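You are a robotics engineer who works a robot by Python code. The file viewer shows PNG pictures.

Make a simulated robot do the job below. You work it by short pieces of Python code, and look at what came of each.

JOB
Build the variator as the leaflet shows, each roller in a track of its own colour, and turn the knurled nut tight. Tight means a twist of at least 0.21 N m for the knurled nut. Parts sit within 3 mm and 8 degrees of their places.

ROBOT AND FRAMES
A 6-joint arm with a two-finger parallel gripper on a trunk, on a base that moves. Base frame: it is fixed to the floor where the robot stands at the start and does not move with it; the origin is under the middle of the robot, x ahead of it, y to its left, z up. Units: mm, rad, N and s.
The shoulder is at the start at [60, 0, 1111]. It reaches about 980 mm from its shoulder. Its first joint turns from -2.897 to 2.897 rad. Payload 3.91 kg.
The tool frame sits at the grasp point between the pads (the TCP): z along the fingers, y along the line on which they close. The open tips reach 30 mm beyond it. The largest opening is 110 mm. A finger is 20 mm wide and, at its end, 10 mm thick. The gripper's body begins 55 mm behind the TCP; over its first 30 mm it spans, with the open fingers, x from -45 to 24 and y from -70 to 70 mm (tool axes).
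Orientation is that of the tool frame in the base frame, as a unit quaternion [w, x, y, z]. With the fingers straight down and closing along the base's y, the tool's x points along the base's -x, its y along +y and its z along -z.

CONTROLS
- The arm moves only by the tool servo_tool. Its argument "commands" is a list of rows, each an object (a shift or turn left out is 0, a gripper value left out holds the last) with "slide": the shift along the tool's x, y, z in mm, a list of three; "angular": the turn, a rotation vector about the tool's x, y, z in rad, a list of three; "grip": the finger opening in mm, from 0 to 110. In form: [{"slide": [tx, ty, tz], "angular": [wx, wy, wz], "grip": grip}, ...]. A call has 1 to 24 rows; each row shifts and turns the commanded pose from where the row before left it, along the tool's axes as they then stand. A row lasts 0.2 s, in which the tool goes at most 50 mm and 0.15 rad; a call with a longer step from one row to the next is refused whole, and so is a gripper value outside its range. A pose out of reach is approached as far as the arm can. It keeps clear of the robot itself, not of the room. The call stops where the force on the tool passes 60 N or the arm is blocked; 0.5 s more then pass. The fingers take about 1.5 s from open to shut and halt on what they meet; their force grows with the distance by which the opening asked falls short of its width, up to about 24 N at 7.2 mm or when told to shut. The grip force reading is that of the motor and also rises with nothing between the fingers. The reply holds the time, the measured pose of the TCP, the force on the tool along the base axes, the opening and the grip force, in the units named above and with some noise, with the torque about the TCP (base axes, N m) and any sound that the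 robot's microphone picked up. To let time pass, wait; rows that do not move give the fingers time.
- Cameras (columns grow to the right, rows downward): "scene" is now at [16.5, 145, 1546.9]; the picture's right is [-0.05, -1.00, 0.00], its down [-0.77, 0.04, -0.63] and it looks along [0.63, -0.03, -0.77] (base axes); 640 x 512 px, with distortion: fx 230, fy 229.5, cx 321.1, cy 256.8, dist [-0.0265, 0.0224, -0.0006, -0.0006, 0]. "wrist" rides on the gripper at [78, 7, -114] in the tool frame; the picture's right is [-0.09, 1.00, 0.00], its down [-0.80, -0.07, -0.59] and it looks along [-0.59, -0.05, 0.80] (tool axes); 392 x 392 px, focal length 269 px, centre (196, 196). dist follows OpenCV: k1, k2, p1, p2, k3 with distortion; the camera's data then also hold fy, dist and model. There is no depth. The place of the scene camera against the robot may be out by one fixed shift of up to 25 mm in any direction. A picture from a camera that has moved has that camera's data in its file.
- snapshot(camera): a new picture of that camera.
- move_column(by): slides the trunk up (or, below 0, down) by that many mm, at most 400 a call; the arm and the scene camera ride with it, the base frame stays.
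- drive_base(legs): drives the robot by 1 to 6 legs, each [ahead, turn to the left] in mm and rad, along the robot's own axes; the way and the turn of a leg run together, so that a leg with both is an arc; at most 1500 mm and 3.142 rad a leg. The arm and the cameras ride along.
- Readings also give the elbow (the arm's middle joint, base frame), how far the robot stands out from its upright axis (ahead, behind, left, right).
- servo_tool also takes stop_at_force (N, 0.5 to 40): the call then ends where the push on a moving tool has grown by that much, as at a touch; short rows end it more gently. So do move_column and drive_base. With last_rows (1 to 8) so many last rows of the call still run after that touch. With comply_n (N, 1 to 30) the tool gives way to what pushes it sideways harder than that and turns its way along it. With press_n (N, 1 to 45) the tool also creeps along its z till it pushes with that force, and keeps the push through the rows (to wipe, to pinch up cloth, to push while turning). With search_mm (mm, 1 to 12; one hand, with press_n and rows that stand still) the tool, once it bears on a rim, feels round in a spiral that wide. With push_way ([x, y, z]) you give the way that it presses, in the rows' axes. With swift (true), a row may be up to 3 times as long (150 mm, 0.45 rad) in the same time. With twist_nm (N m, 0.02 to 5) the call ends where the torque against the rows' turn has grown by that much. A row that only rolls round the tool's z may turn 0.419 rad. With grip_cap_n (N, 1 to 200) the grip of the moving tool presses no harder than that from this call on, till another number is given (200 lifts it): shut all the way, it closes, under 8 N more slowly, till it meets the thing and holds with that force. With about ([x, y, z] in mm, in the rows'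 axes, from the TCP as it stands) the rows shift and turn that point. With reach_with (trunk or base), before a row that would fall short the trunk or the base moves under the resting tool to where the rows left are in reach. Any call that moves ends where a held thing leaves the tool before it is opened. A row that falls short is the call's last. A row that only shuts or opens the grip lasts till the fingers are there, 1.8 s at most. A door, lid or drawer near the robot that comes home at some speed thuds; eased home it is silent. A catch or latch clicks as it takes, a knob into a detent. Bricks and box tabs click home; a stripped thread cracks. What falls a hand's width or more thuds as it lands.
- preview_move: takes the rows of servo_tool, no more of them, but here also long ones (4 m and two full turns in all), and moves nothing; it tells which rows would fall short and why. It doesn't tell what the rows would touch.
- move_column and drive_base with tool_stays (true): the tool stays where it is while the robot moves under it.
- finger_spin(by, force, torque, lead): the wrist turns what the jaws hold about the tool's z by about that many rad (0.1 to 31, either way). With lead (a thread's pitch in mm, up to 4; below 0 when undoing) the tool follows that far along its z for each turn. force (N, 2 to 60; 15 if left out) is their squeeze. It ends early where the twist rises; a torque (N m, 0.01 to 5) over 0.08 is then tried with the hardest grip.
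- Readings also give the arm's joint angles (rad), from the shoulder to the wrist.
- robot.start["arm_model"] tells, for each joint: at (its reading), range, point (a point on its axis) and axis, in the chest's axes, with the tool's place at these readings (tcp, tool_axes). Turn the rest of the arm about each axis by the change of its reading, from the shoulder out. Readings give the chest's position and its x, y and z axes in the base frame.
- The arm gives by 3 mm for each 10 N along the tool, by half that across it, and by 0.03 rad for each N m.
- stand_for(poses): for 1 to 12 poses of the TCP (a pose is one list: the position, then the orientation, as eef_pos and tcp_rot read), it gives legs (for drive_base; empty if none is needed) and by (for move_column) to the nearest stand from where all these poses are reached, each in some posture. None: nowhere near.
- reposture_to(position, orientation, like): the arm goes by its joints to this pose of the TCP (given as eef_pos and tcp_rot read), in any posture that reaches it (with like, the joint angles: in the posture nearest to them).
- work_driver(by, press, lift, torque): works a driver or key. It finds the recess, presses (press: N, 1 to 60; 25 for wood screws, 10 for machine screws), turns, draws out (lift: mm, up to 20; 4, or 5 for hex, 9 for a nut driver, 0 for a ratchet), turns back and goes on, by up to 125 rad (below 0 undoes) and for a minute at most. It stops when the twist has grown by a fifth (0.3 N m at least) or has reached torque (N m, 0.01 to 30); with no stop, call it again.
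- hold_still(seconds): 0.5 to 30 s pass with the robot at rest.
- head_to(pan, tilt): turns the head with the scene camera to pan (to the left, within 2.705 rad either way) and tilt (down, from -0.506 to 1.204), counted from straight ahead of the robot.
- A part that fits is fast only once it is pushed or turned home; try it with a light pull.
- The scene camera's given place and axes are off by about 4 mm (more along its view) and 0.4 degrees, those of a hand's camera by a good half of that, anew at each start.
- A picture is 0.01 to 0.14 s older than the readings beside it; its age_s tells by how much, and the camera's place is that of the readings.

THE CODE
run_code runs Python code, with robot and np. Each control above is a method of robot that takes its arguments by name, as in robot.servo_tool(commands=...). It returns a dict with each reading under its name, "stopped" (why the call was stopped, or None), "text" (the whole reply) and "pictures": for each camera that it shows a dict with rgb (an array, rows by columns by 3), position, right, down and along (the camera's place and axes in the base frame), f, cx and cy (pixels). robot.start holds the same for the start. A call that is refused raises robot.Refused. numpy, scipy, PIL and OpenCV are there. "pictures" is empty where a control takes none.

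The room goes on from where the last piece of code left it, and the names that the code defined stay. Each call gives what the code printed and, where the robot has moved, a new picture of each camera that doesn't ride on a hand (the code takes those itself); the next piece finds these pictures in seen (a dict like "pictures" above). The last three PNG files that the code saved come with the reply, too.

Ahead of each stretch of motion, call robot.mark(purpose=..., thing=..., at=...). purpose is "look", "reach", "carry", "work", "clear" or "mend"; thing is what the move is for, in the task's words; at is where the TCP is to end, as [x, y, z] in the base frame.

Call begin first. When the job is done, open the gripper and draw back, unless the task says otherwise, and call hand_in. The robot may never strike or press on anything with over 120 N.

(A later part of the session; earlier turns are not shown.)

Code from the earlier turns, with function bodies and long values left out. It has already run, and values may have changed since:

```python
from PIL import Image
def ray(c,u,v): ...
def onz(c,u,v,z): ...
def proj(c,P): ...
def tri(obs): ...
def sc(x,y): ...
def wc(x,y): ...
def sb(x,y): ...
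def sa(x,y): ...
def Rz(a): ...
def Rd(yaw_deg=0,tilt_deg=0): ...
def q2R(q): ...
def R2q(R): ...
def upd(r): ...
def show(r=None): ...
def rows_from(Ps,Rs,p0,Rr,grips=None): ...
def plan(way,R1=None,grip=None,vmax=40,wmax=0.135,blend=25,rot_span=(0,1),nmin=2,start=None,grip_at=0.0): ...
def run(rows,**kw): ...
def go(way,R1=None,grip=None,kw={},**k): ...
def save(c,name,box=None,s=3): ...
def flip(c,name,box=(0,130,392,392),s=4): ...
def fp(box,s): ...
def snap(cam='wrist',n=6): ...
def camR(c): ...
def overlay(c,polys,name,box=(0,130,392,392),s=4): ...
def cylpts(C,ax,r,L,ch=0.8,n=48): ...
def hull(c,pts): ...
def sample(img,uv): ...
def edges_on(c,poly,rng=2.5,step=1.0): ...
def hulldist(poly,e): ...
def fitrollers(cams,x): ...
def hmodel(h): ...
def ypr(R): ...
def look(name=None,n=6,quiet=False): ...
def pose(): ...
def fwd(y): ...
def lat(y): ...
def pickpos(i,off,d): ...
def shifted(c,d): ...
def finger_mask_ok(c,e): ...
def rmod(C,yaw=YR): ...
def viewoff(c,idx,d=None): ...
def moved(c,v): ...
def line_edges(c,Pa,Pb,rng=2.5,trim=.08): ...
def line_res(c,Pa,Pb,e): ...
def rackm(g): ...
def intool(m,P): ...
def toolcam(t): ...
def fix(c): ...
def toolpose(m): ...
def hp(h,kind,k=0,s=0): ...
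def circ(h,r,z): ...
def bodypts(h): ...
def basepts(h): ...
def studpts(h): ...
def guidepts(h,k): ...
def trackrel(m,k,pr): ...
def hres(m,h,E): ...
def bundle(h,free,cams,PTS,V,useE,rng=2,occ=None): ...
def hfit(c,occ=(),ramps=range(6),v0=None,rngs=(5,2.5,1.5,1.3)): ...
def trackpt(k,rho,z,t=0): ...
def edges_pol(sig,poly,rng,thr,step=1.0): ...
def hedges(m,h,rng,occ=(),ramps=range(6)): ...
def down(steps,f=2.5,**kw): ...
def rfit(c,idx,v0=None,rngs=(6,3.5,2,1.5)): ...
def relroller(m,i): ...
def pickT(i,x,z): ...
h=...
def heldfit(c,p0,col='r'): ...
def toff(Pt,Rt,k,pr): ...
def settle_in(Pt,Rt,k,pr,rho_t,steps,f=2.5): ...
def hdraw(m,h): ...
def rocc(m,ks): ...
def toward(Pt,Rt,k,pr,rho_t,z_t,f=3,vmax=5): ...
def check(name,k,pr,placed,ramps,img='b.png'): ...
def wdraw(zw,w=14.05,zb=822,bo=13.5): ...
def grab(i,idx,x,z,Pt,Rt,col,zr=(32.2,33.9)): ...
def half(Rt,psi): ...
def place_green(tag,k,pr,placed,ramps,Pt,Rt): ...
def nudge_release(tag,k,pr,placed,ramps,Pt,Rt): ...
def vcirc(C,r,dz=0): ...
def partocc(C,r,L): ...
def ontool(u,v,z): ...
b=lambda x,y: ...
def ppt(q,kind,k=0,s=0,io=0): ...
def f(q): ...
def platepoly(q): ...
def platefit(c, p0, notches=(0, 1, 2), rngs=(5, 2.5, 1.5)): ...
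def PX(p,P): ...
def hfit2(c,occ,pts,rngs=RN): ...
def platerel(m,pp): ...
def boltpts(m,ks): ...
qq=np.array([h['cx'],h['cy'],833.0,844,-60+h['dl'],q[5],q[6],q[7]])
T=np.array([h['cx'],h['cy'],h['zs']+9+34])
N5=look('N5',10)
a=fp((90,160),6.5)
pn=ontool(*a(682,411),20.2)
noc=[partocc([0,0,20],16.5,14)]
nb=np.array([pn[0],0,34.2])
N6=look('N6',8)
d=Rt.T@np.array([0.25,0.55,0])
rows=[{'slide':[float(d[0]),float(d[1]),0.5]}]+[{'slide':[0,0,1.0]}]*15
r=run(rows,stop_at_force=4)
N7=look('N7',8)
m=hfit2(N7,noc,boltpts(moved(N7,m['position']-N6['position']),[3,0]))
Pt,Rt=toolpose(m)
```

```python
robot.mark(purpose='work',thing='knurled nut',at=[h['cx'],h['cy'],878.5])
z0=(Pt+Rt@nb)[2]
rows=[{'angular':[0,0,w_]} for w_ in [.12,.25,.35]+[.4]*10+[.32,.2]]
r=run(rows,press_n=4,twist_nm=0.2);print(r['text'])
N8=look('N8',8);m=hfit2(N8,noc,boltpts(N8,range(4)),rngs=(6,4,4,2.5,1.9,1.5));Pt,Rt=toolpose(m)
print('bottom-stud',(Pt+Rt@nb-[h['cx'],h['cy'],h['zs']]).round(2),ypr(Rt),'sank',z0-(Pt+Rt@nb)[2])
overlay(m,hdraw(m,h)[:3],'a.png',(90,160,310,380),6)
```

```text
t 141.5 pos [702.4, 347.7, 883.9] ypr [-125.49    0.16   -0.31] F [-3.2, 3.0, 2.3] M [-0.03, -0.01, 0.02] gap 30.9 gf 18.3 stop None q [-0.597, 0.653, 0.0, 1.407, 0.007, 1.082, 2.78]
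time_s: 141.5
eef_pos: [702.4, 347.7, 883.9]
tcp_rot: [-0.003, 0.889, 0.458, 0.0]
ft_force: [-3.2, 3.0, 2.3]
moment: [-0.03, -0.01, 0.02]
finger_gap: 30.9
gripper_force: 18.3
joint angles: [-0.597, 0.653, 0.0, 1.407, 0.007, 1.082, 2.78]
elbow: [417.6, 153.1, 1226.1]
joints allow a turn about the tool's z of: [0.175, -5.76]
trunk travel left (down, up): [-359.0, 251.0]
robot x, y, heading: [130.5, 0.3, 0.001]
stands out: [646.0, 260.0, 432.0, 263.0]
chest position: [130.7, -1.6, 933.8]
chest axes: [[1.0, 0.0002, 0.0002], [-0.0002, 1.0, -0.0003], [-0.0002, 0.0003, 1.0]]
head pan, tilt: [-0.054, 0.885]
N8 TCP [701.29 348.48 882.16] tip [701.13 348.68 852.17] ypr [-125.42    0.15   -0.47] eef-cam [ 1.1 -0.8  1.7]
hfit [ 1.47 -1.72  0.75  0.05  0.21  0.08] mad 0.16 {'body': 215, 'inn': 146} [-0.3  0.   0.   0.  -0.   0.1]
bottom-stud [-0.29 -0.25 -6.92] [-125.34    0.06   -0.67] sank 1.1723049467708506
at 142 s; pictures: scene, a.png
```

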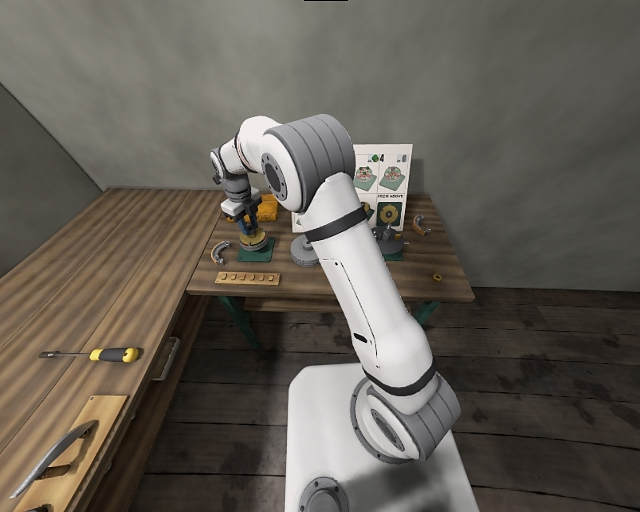

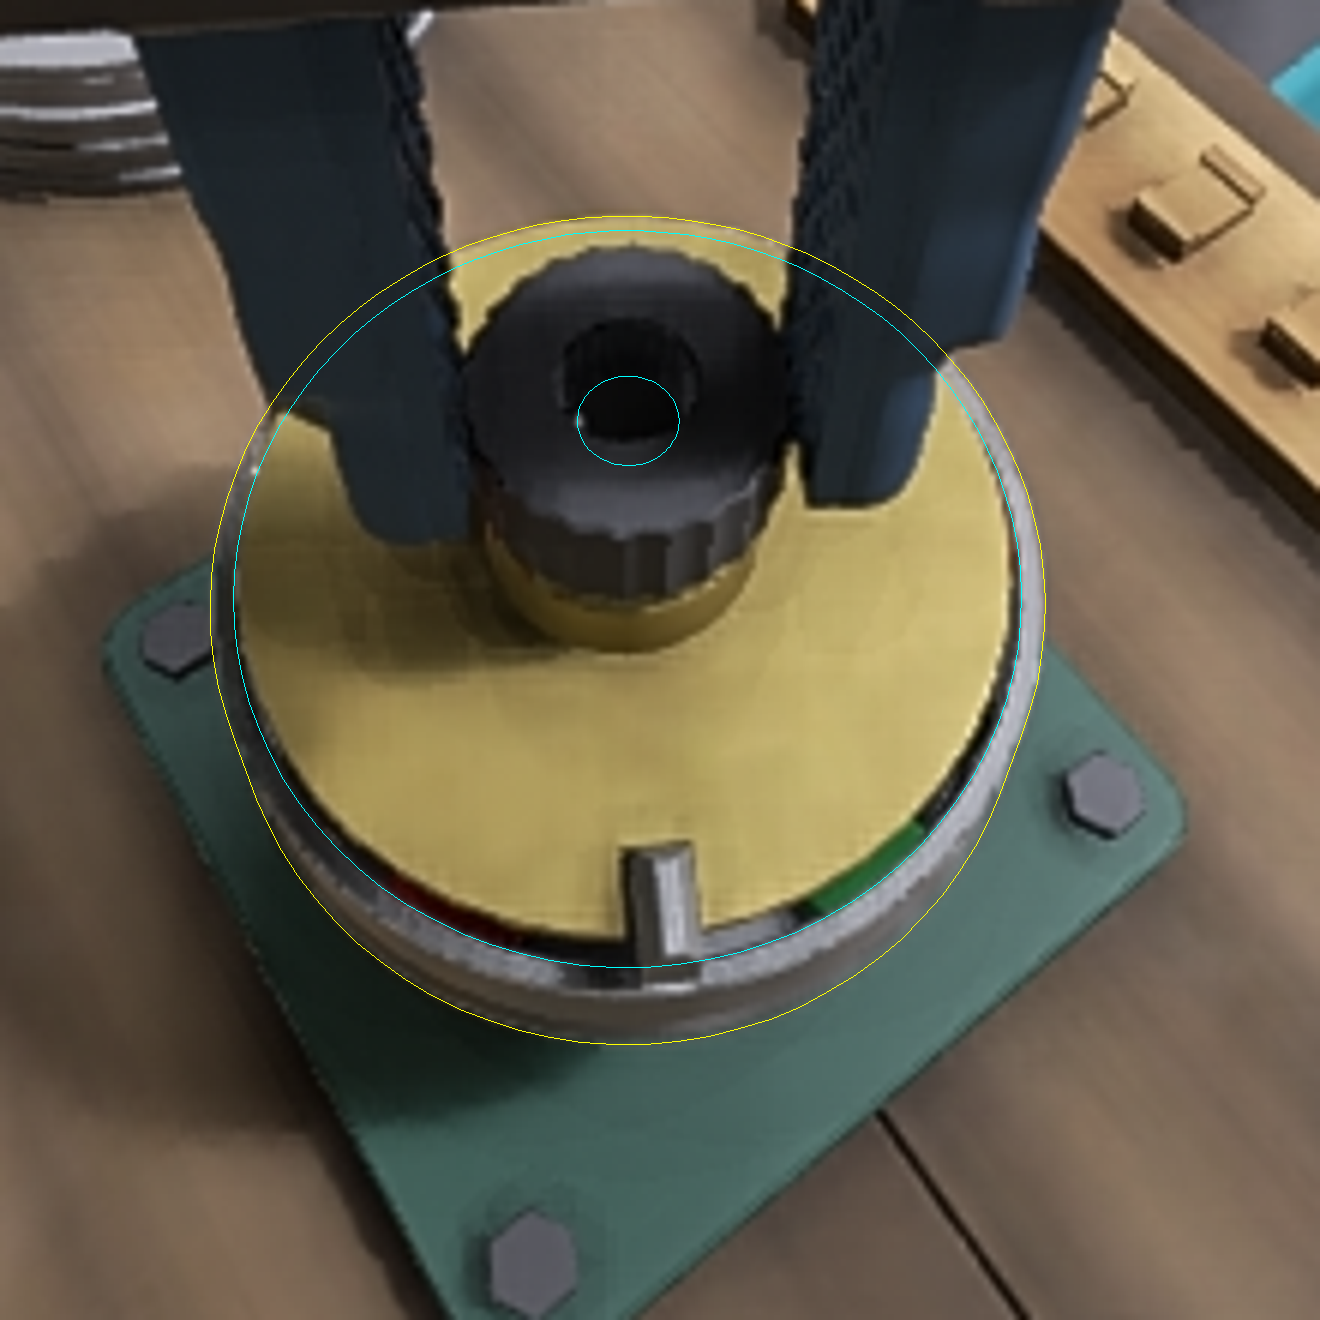

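```python
r=upd(robot.finger_spin(by=24,force=15,torque=0.32,lead=1.75));print(r['text'])
N9=look('N9',8);m=hfit2(N9,noc,boltpts(N9,range(4)),rngs=(6,4,4,2.5,1.9,1.5));Pt,Rt=toolpose(m)
print('tool',Pt.round(2),ypr(Rt))
overlay(m,hdraw(m,h)[:3]+[(circ(h,15.6,858.2),(255,0,255)),(circ(h,15.6,844.2),(255,0,255))],'a.png',(90,160,310,380),6)
```

```text
time_s: 208.8
eef_pos: [702.1, 347.8, 878.3]
tcp_rot: [-0.001, 0.846, 0.533, 0.002]
ft_force: [-0.8, 0.3, -0.1]
mean force: [-0.18, 0.1, -0.01]
moment: [-0.02, -0.03, 0.01]
finger_gap: 48.0
gripper_force: 0.1
joint angles: [-0.599, 0.654, 0.0, 1.419, 0.0, 1.066, 2.616]
elbow: [418.8, 152.1, 1225.5]
trunk travel left (down, up): [-359.0, 251.0]
robot x, y, heading: [130.5, 0.3, 0.001]
stands out: [632.0, 260.0, 441.0, 263.0]
chest position: [131.0, -1.7, 933.8]
chest axes: [[1.0, 0.0002, -0.0002], [-0.0002, 1.0, -0.0001], [0.0002, 0.0001, 1.0]]
head pan, tilt: [-0.054, 0.885]
fingers rolled: 18.675
strokes: 7
N9 TCP [701.11 346.93 877.12] tip [701.11 347.01 847.12] ypr [-115.66    0.14   -0.07] eef-cam [1.  0.9 1.2]
hfit [ 0.78 -1.08 -0.07  0.06  0.15  0.09] mad 0.21 {'body': 225, 'inn': 157} [ 0.   0.2 -0.1  0.2]
tool [701.7  345.91 877.08] [-115.57    0.13   -0.23]
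at 209 s; pictures: scene, a.png
```

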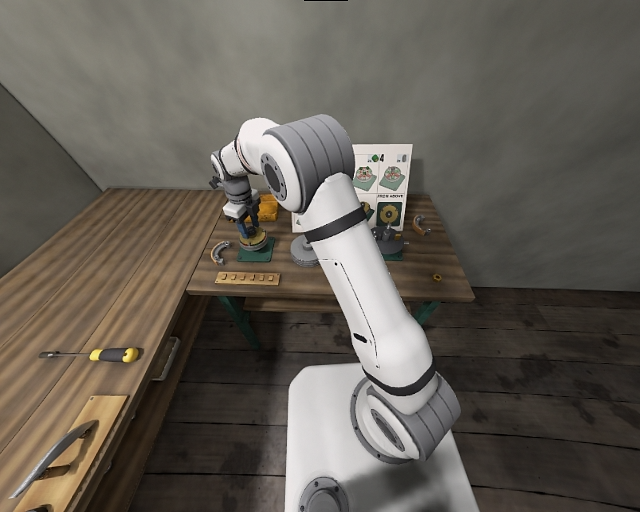

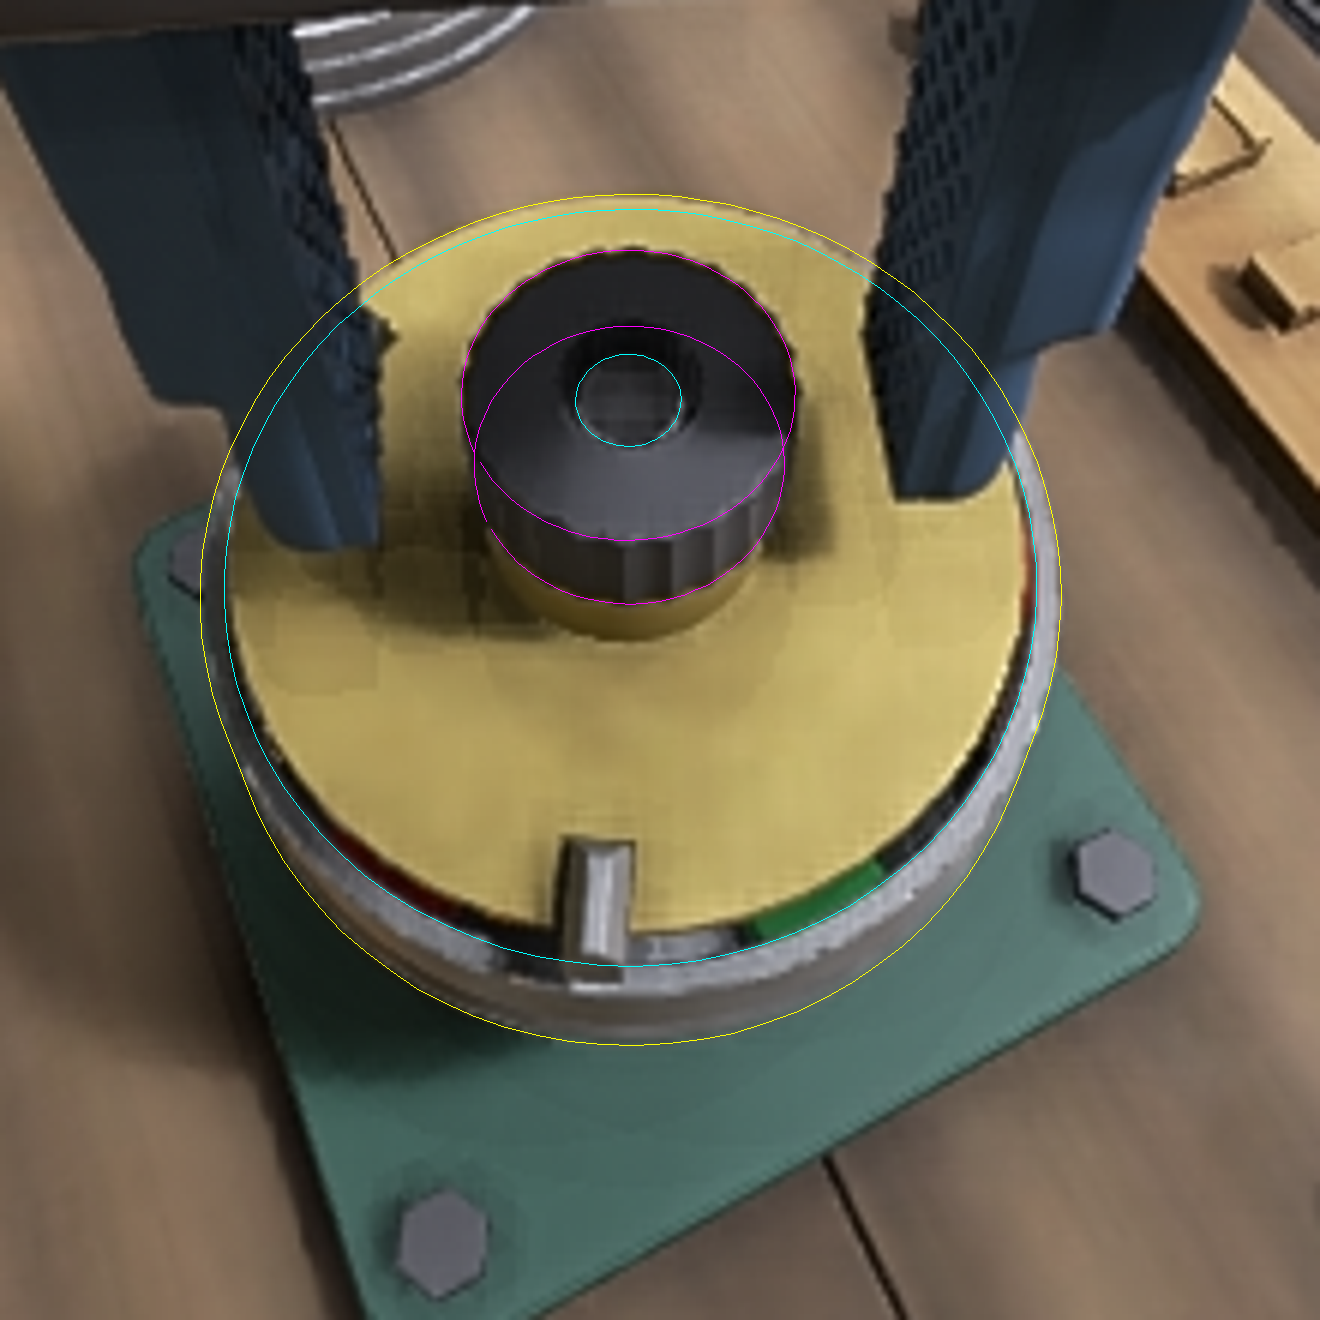

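```python
print({k:v for k,v in r.items() if k not in('text','pictures')})
g_=dict(N9);g_['rgb']=(255*(N9['rgb']/255.)**.6).astype(np.uint8)
overlay(g_,[(circ(h,15.6,858.2),(255,0,255)),(circ(h,15,833),(0,255,255))],'a.png',(155,190,235,280),13)
s_=snap('scene',10);Image.fromarray(s_['rgb']).crop((228,210,280,260)).resize((1040,1000),Image.LANCZOS).save('c.png')
```

```text
{'stopped': None, 'time_s': 208.8, 'eef_pos': [702.1, 347.8, 878.3], 'tcp_rot': [-0.001, 0.846, 0.533, 0.002], 'ft_force': [-0.8, 0.3, -0.1], 'mean force': [-0.18, 0.1, -0.01], 'moment': [-0.02, -0.03, 0.01], 'finger_gap': 48.0, 'gripper_force': 0.1, 'joint angles': [-0.599, 0.654, 0.0, 1.419, 0.0, 1.066, 2.616], 'elbow': [418.8, 152.1, 1225.5], 'trunk travel left (down, up)': [-359.0, 251.0], 'robot x, y, heading': [130.5, 0.3, 0.001], 'stands out': [632.0, 260.0, 441.0, 263.0], 'chest position': [131.0, -1.7, 933.8], 'chest axes': [[1.0, 0.0002, -0.0002], [-0.0002, 1.0, -0.0001], [0.0002, 0.0001, 1.0]], 'head pan, tilt': [-0.054, 0.885], 'fingers rolled': 18.675, 'strokes': 7}
at 209 s; pictures: a.png, c.png
```

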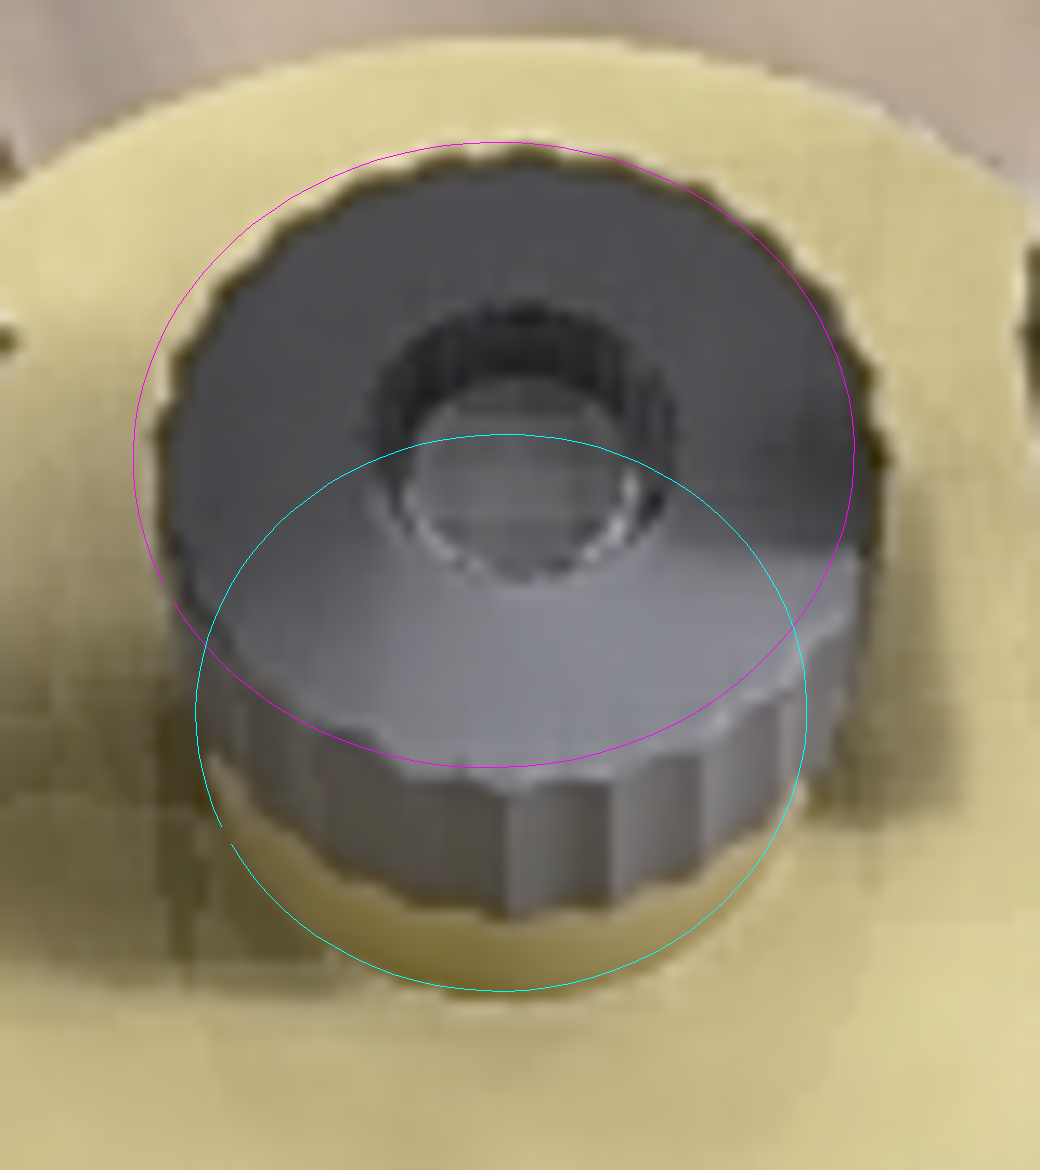

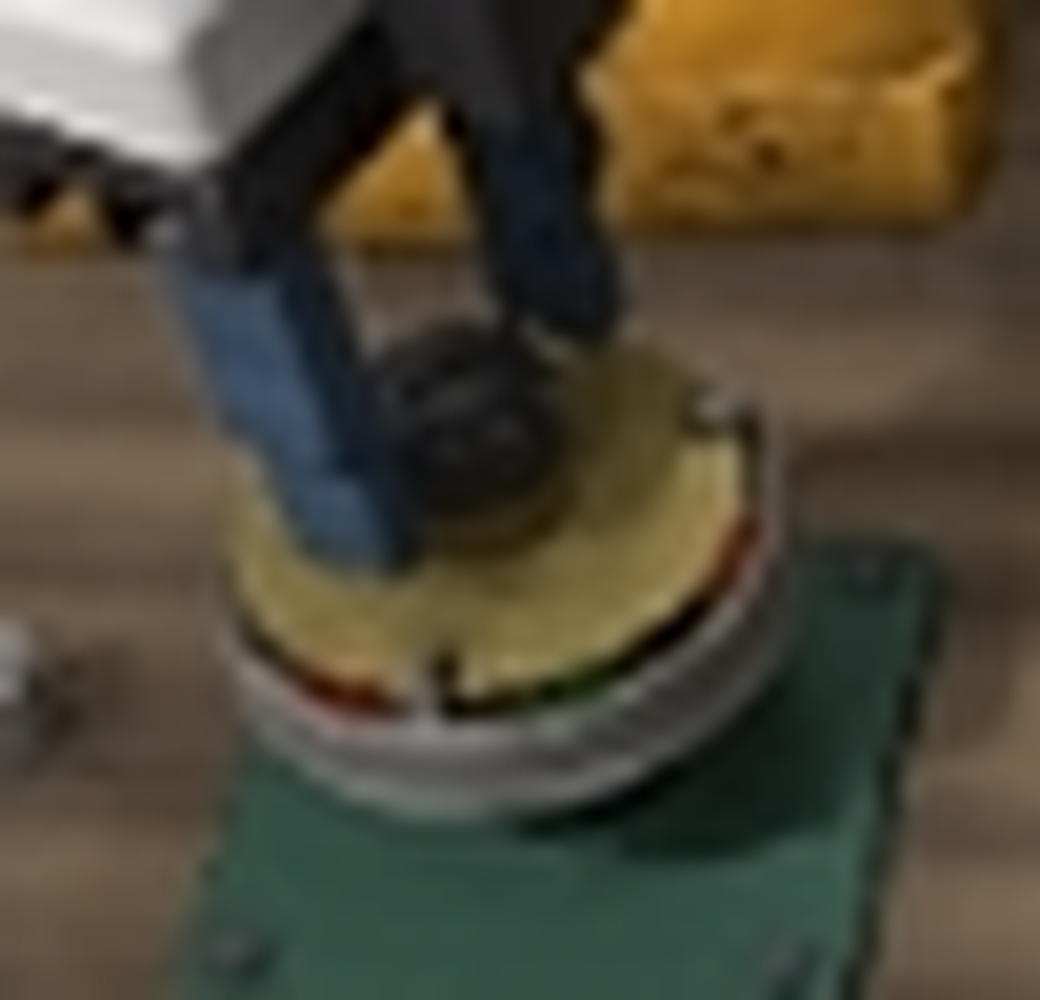

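```python
r=upd(robot.finger_spin(by=9,force=15,torque=0.32,lead=1.75));print(r['text'])
N10=look('N10',8);m=hfit2(N10,noc,boltpts(N10,range(4)),rngs=(6,4,4,2.5,1.9,1.5));Pt,Rt=toolpose(m)
print('tool',Pt.round(2),ypr(Rt))
overlay(m,hdraw(m,h)[:3]+[(circ(h,15.6,858.2),(255,0,255)),(circ(h,15.6,844.2),(255,0,255))],'a.png',(90,160,310,380),6)
```

```text
time_s: 245.1
eef_pos: [701.8, 346.7, 875.2]
tcp_rot: [0.0, 0.244, 0.97, -0.001]
ft_force: [-0.4, -0.3, 0.9]
mean force: [-0.12, -0.06, 0.02]
moment: [-0.04, 0.0, 0.0]
finger_gap: 47.7
gripper_force: 0.0
joint angles: [-0.599, 0.66, 0.0, 1.417, -0.002, 1.066, 1.094]
elbow: [415.8, 154.7, 1228.4]
trunk travel left (down, up): [-359.0, 251.0]
robot x, y, heading: [130.5, 0.3, 0.001]
stands out: [626.0, 260.0, 414.0, 263.0]
chest position: [131.0, -1.7, 933.8]
chest axes: [[1.0, 0.0002, -0.0002], [-0.0002, 1.0, -0.0001], [0.0002, 0.0001, 1.0]]
head pan, tilt: [-0.054, 0.885]
fingers rolled: 4.59
strokes: 4
stopped: the twist at the wrist rose to the torque asked for
N10 TCP [702.52 347.54 875.4 ] tip [702.48 347.41 845.4 ] ypr [-28.41  -0.05  -0.25] eef-cam [-0.7 -0.8 -0.2]
hfit [ 0.11 -0.63 -0.02 -0.2  -0.07  0.12] mad 0.13 {'body': 260, 'inn': 161} [ 0.3  0.2 -0.2 -0.2  0.   0.2 -3.6  1.9]
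tool [702.87 346.67 875.61] [-28.29  -0.21  -0.39]
at 245 s; pictures: scene, a.png
```

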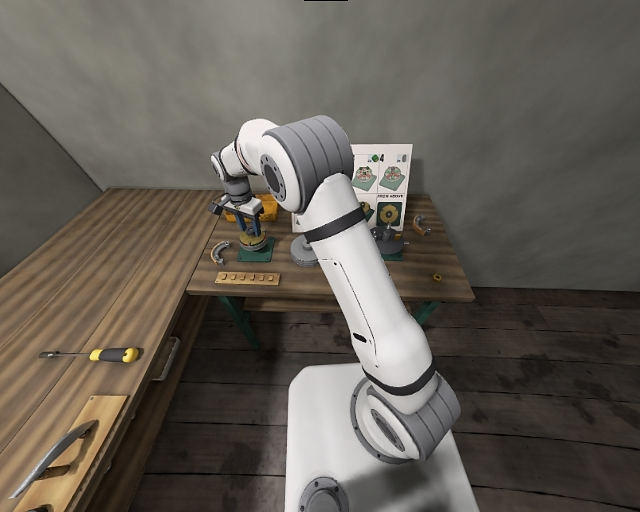

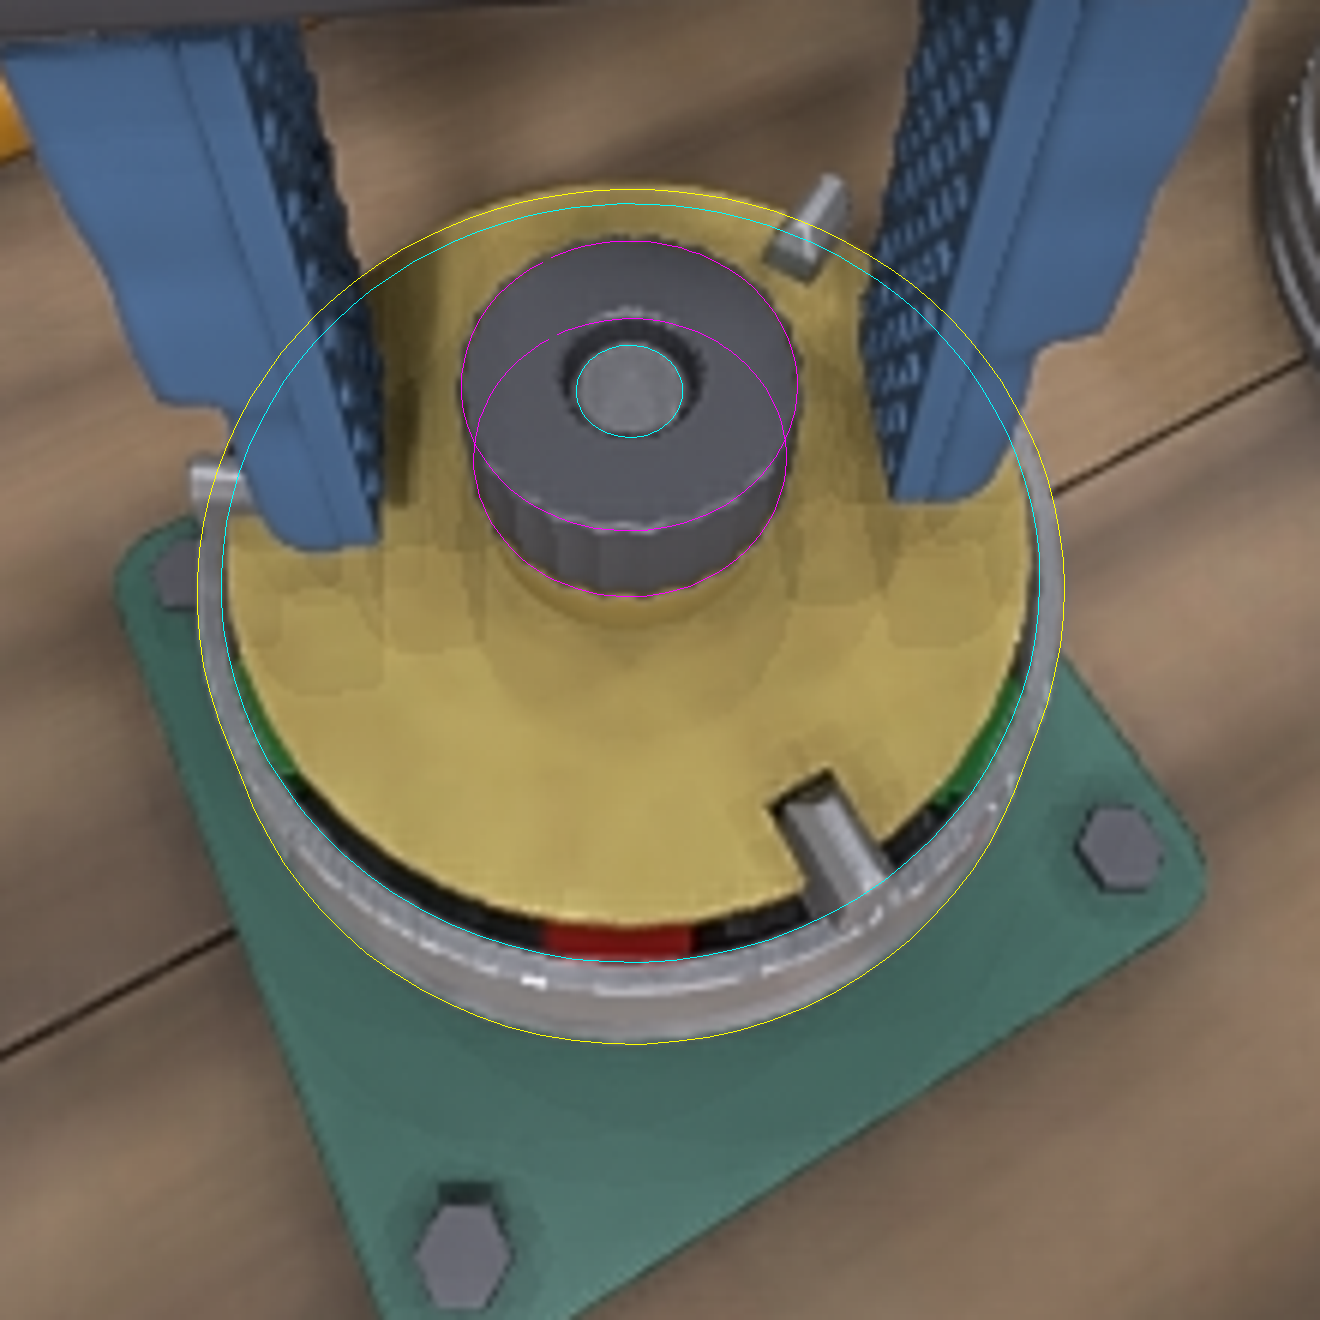

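```python
T=np.array([655,335,975.])
robot.mark(purpose='clear',thing='knurled nut',at=T.tolist())
go([Pt+[0,0,55],T],None,start=(Pt,Rt),vmax=28,blend=25)
Z=look('Z',10);m=hfit2(Z,[],boltpts(Z,range(4)),rngs=(6,4,4,2.5,1.9,1.5))
overlay(m,[(platepoly(qq),(255,255,255)),(circ(h,15.6,858.2),(255,0,255))],'a.png',(80,130,330,392),5)
s_=snap('scene',10);Image.fromarray(s_['rgb']).crop((185,140,480,310)).resize((1475,850),Image.LANCZOS).save('c.png')
```

```text
t 246.8 pos [653.6, 335.3, 975.6] ypr [-28.24  -0.14  -0.08] F [0.5, 0.1, 0.2] M [-0.02, -0.02, -0.01] gap 47.7 gf 0.1 stop None q [-0.627, 0.459, 0.0, 1.471, -0.002, 1.211, 1.121]
Z TCP [655.42 334.01 975.31] tip [655.41 333.91 945.31] ypr [-28.28  -0.07  -0.18] eef-cam [-1.8  1.3  0.3]
hfit [ 1.04 -0.86 -2.96 -0.06  0.06  0.19] mad 0.14 {'body': 203, 'inn': 102} [ 1.4 -3.9  0.1  0.1 -0.4  0.2]
at 247 s; pictures: scene, a.png, c.png
```

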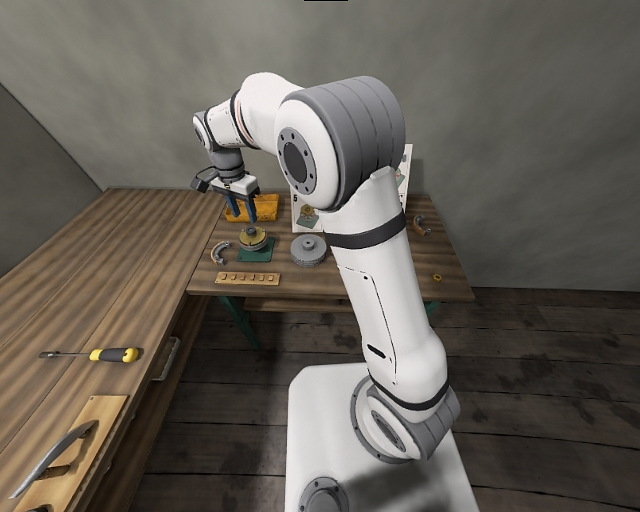

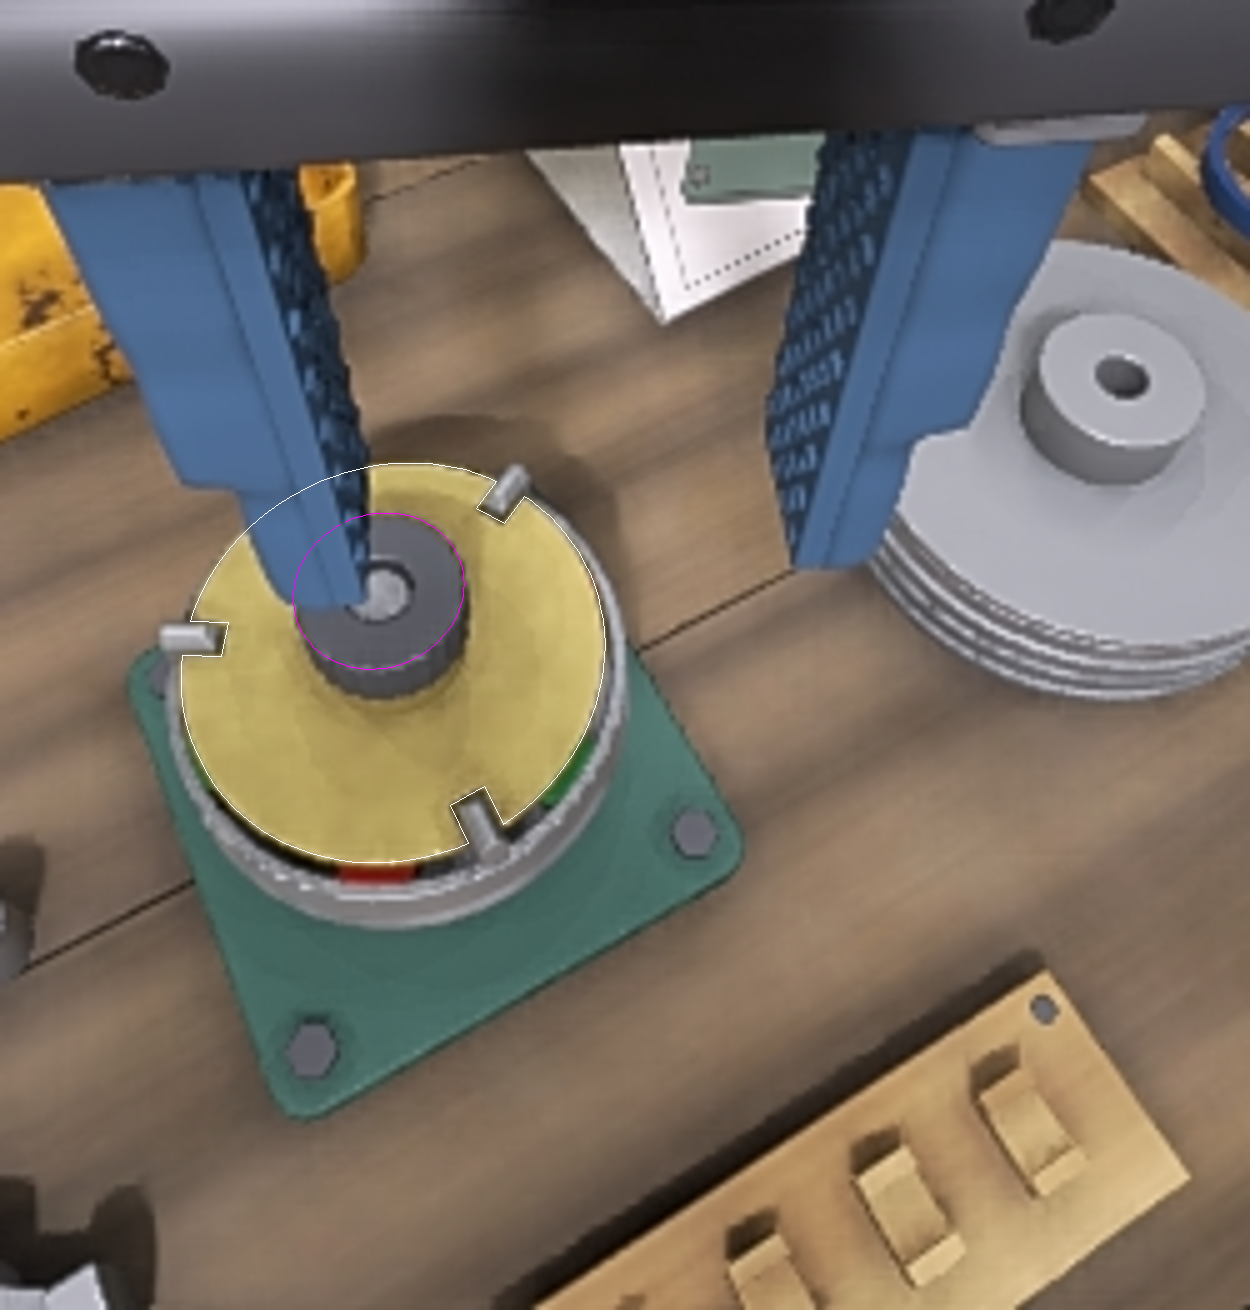

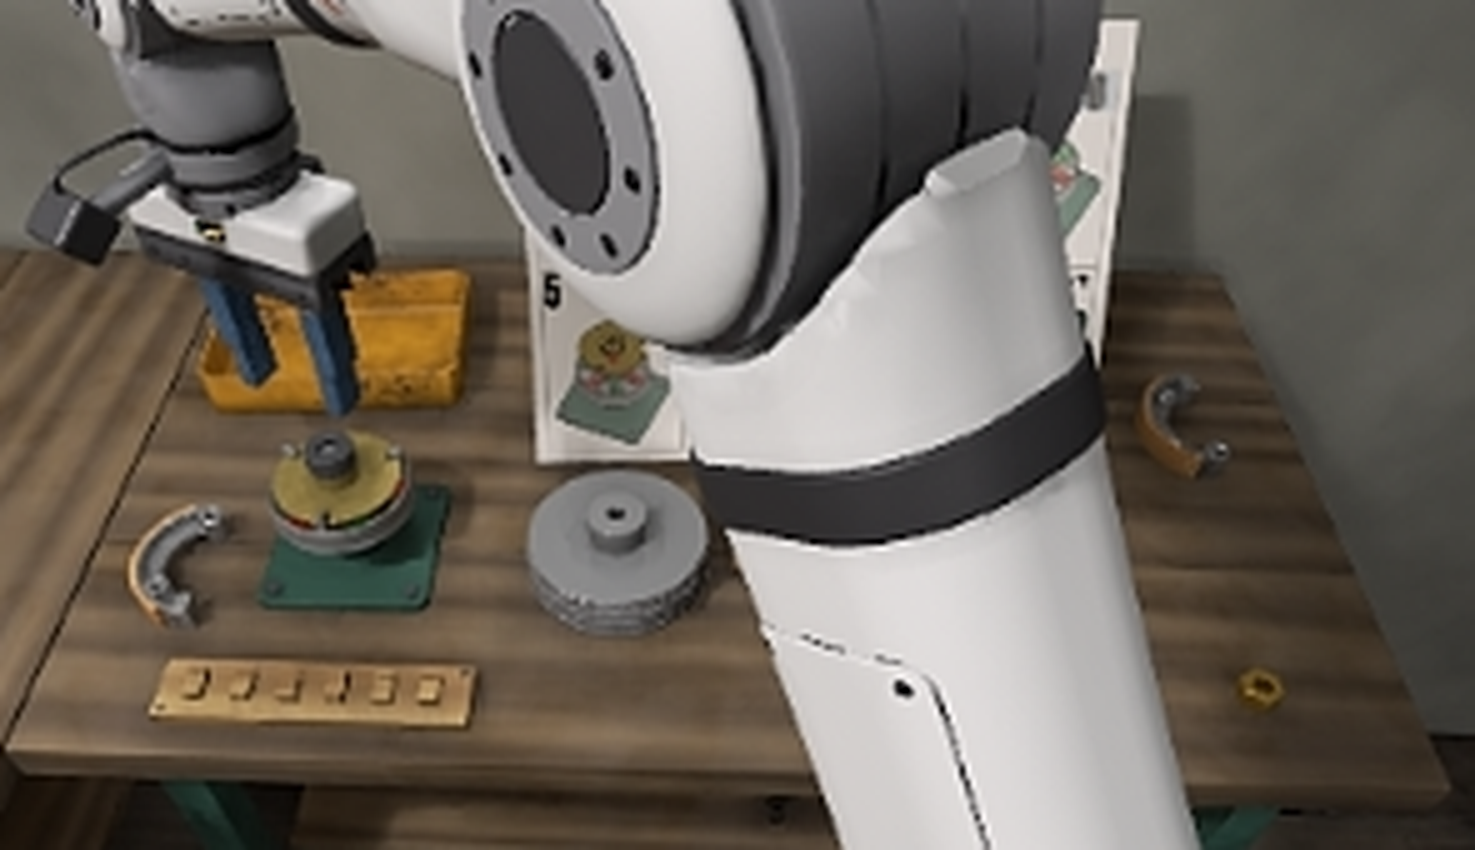

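Request:
hand_in()

```text
Handed in.
```

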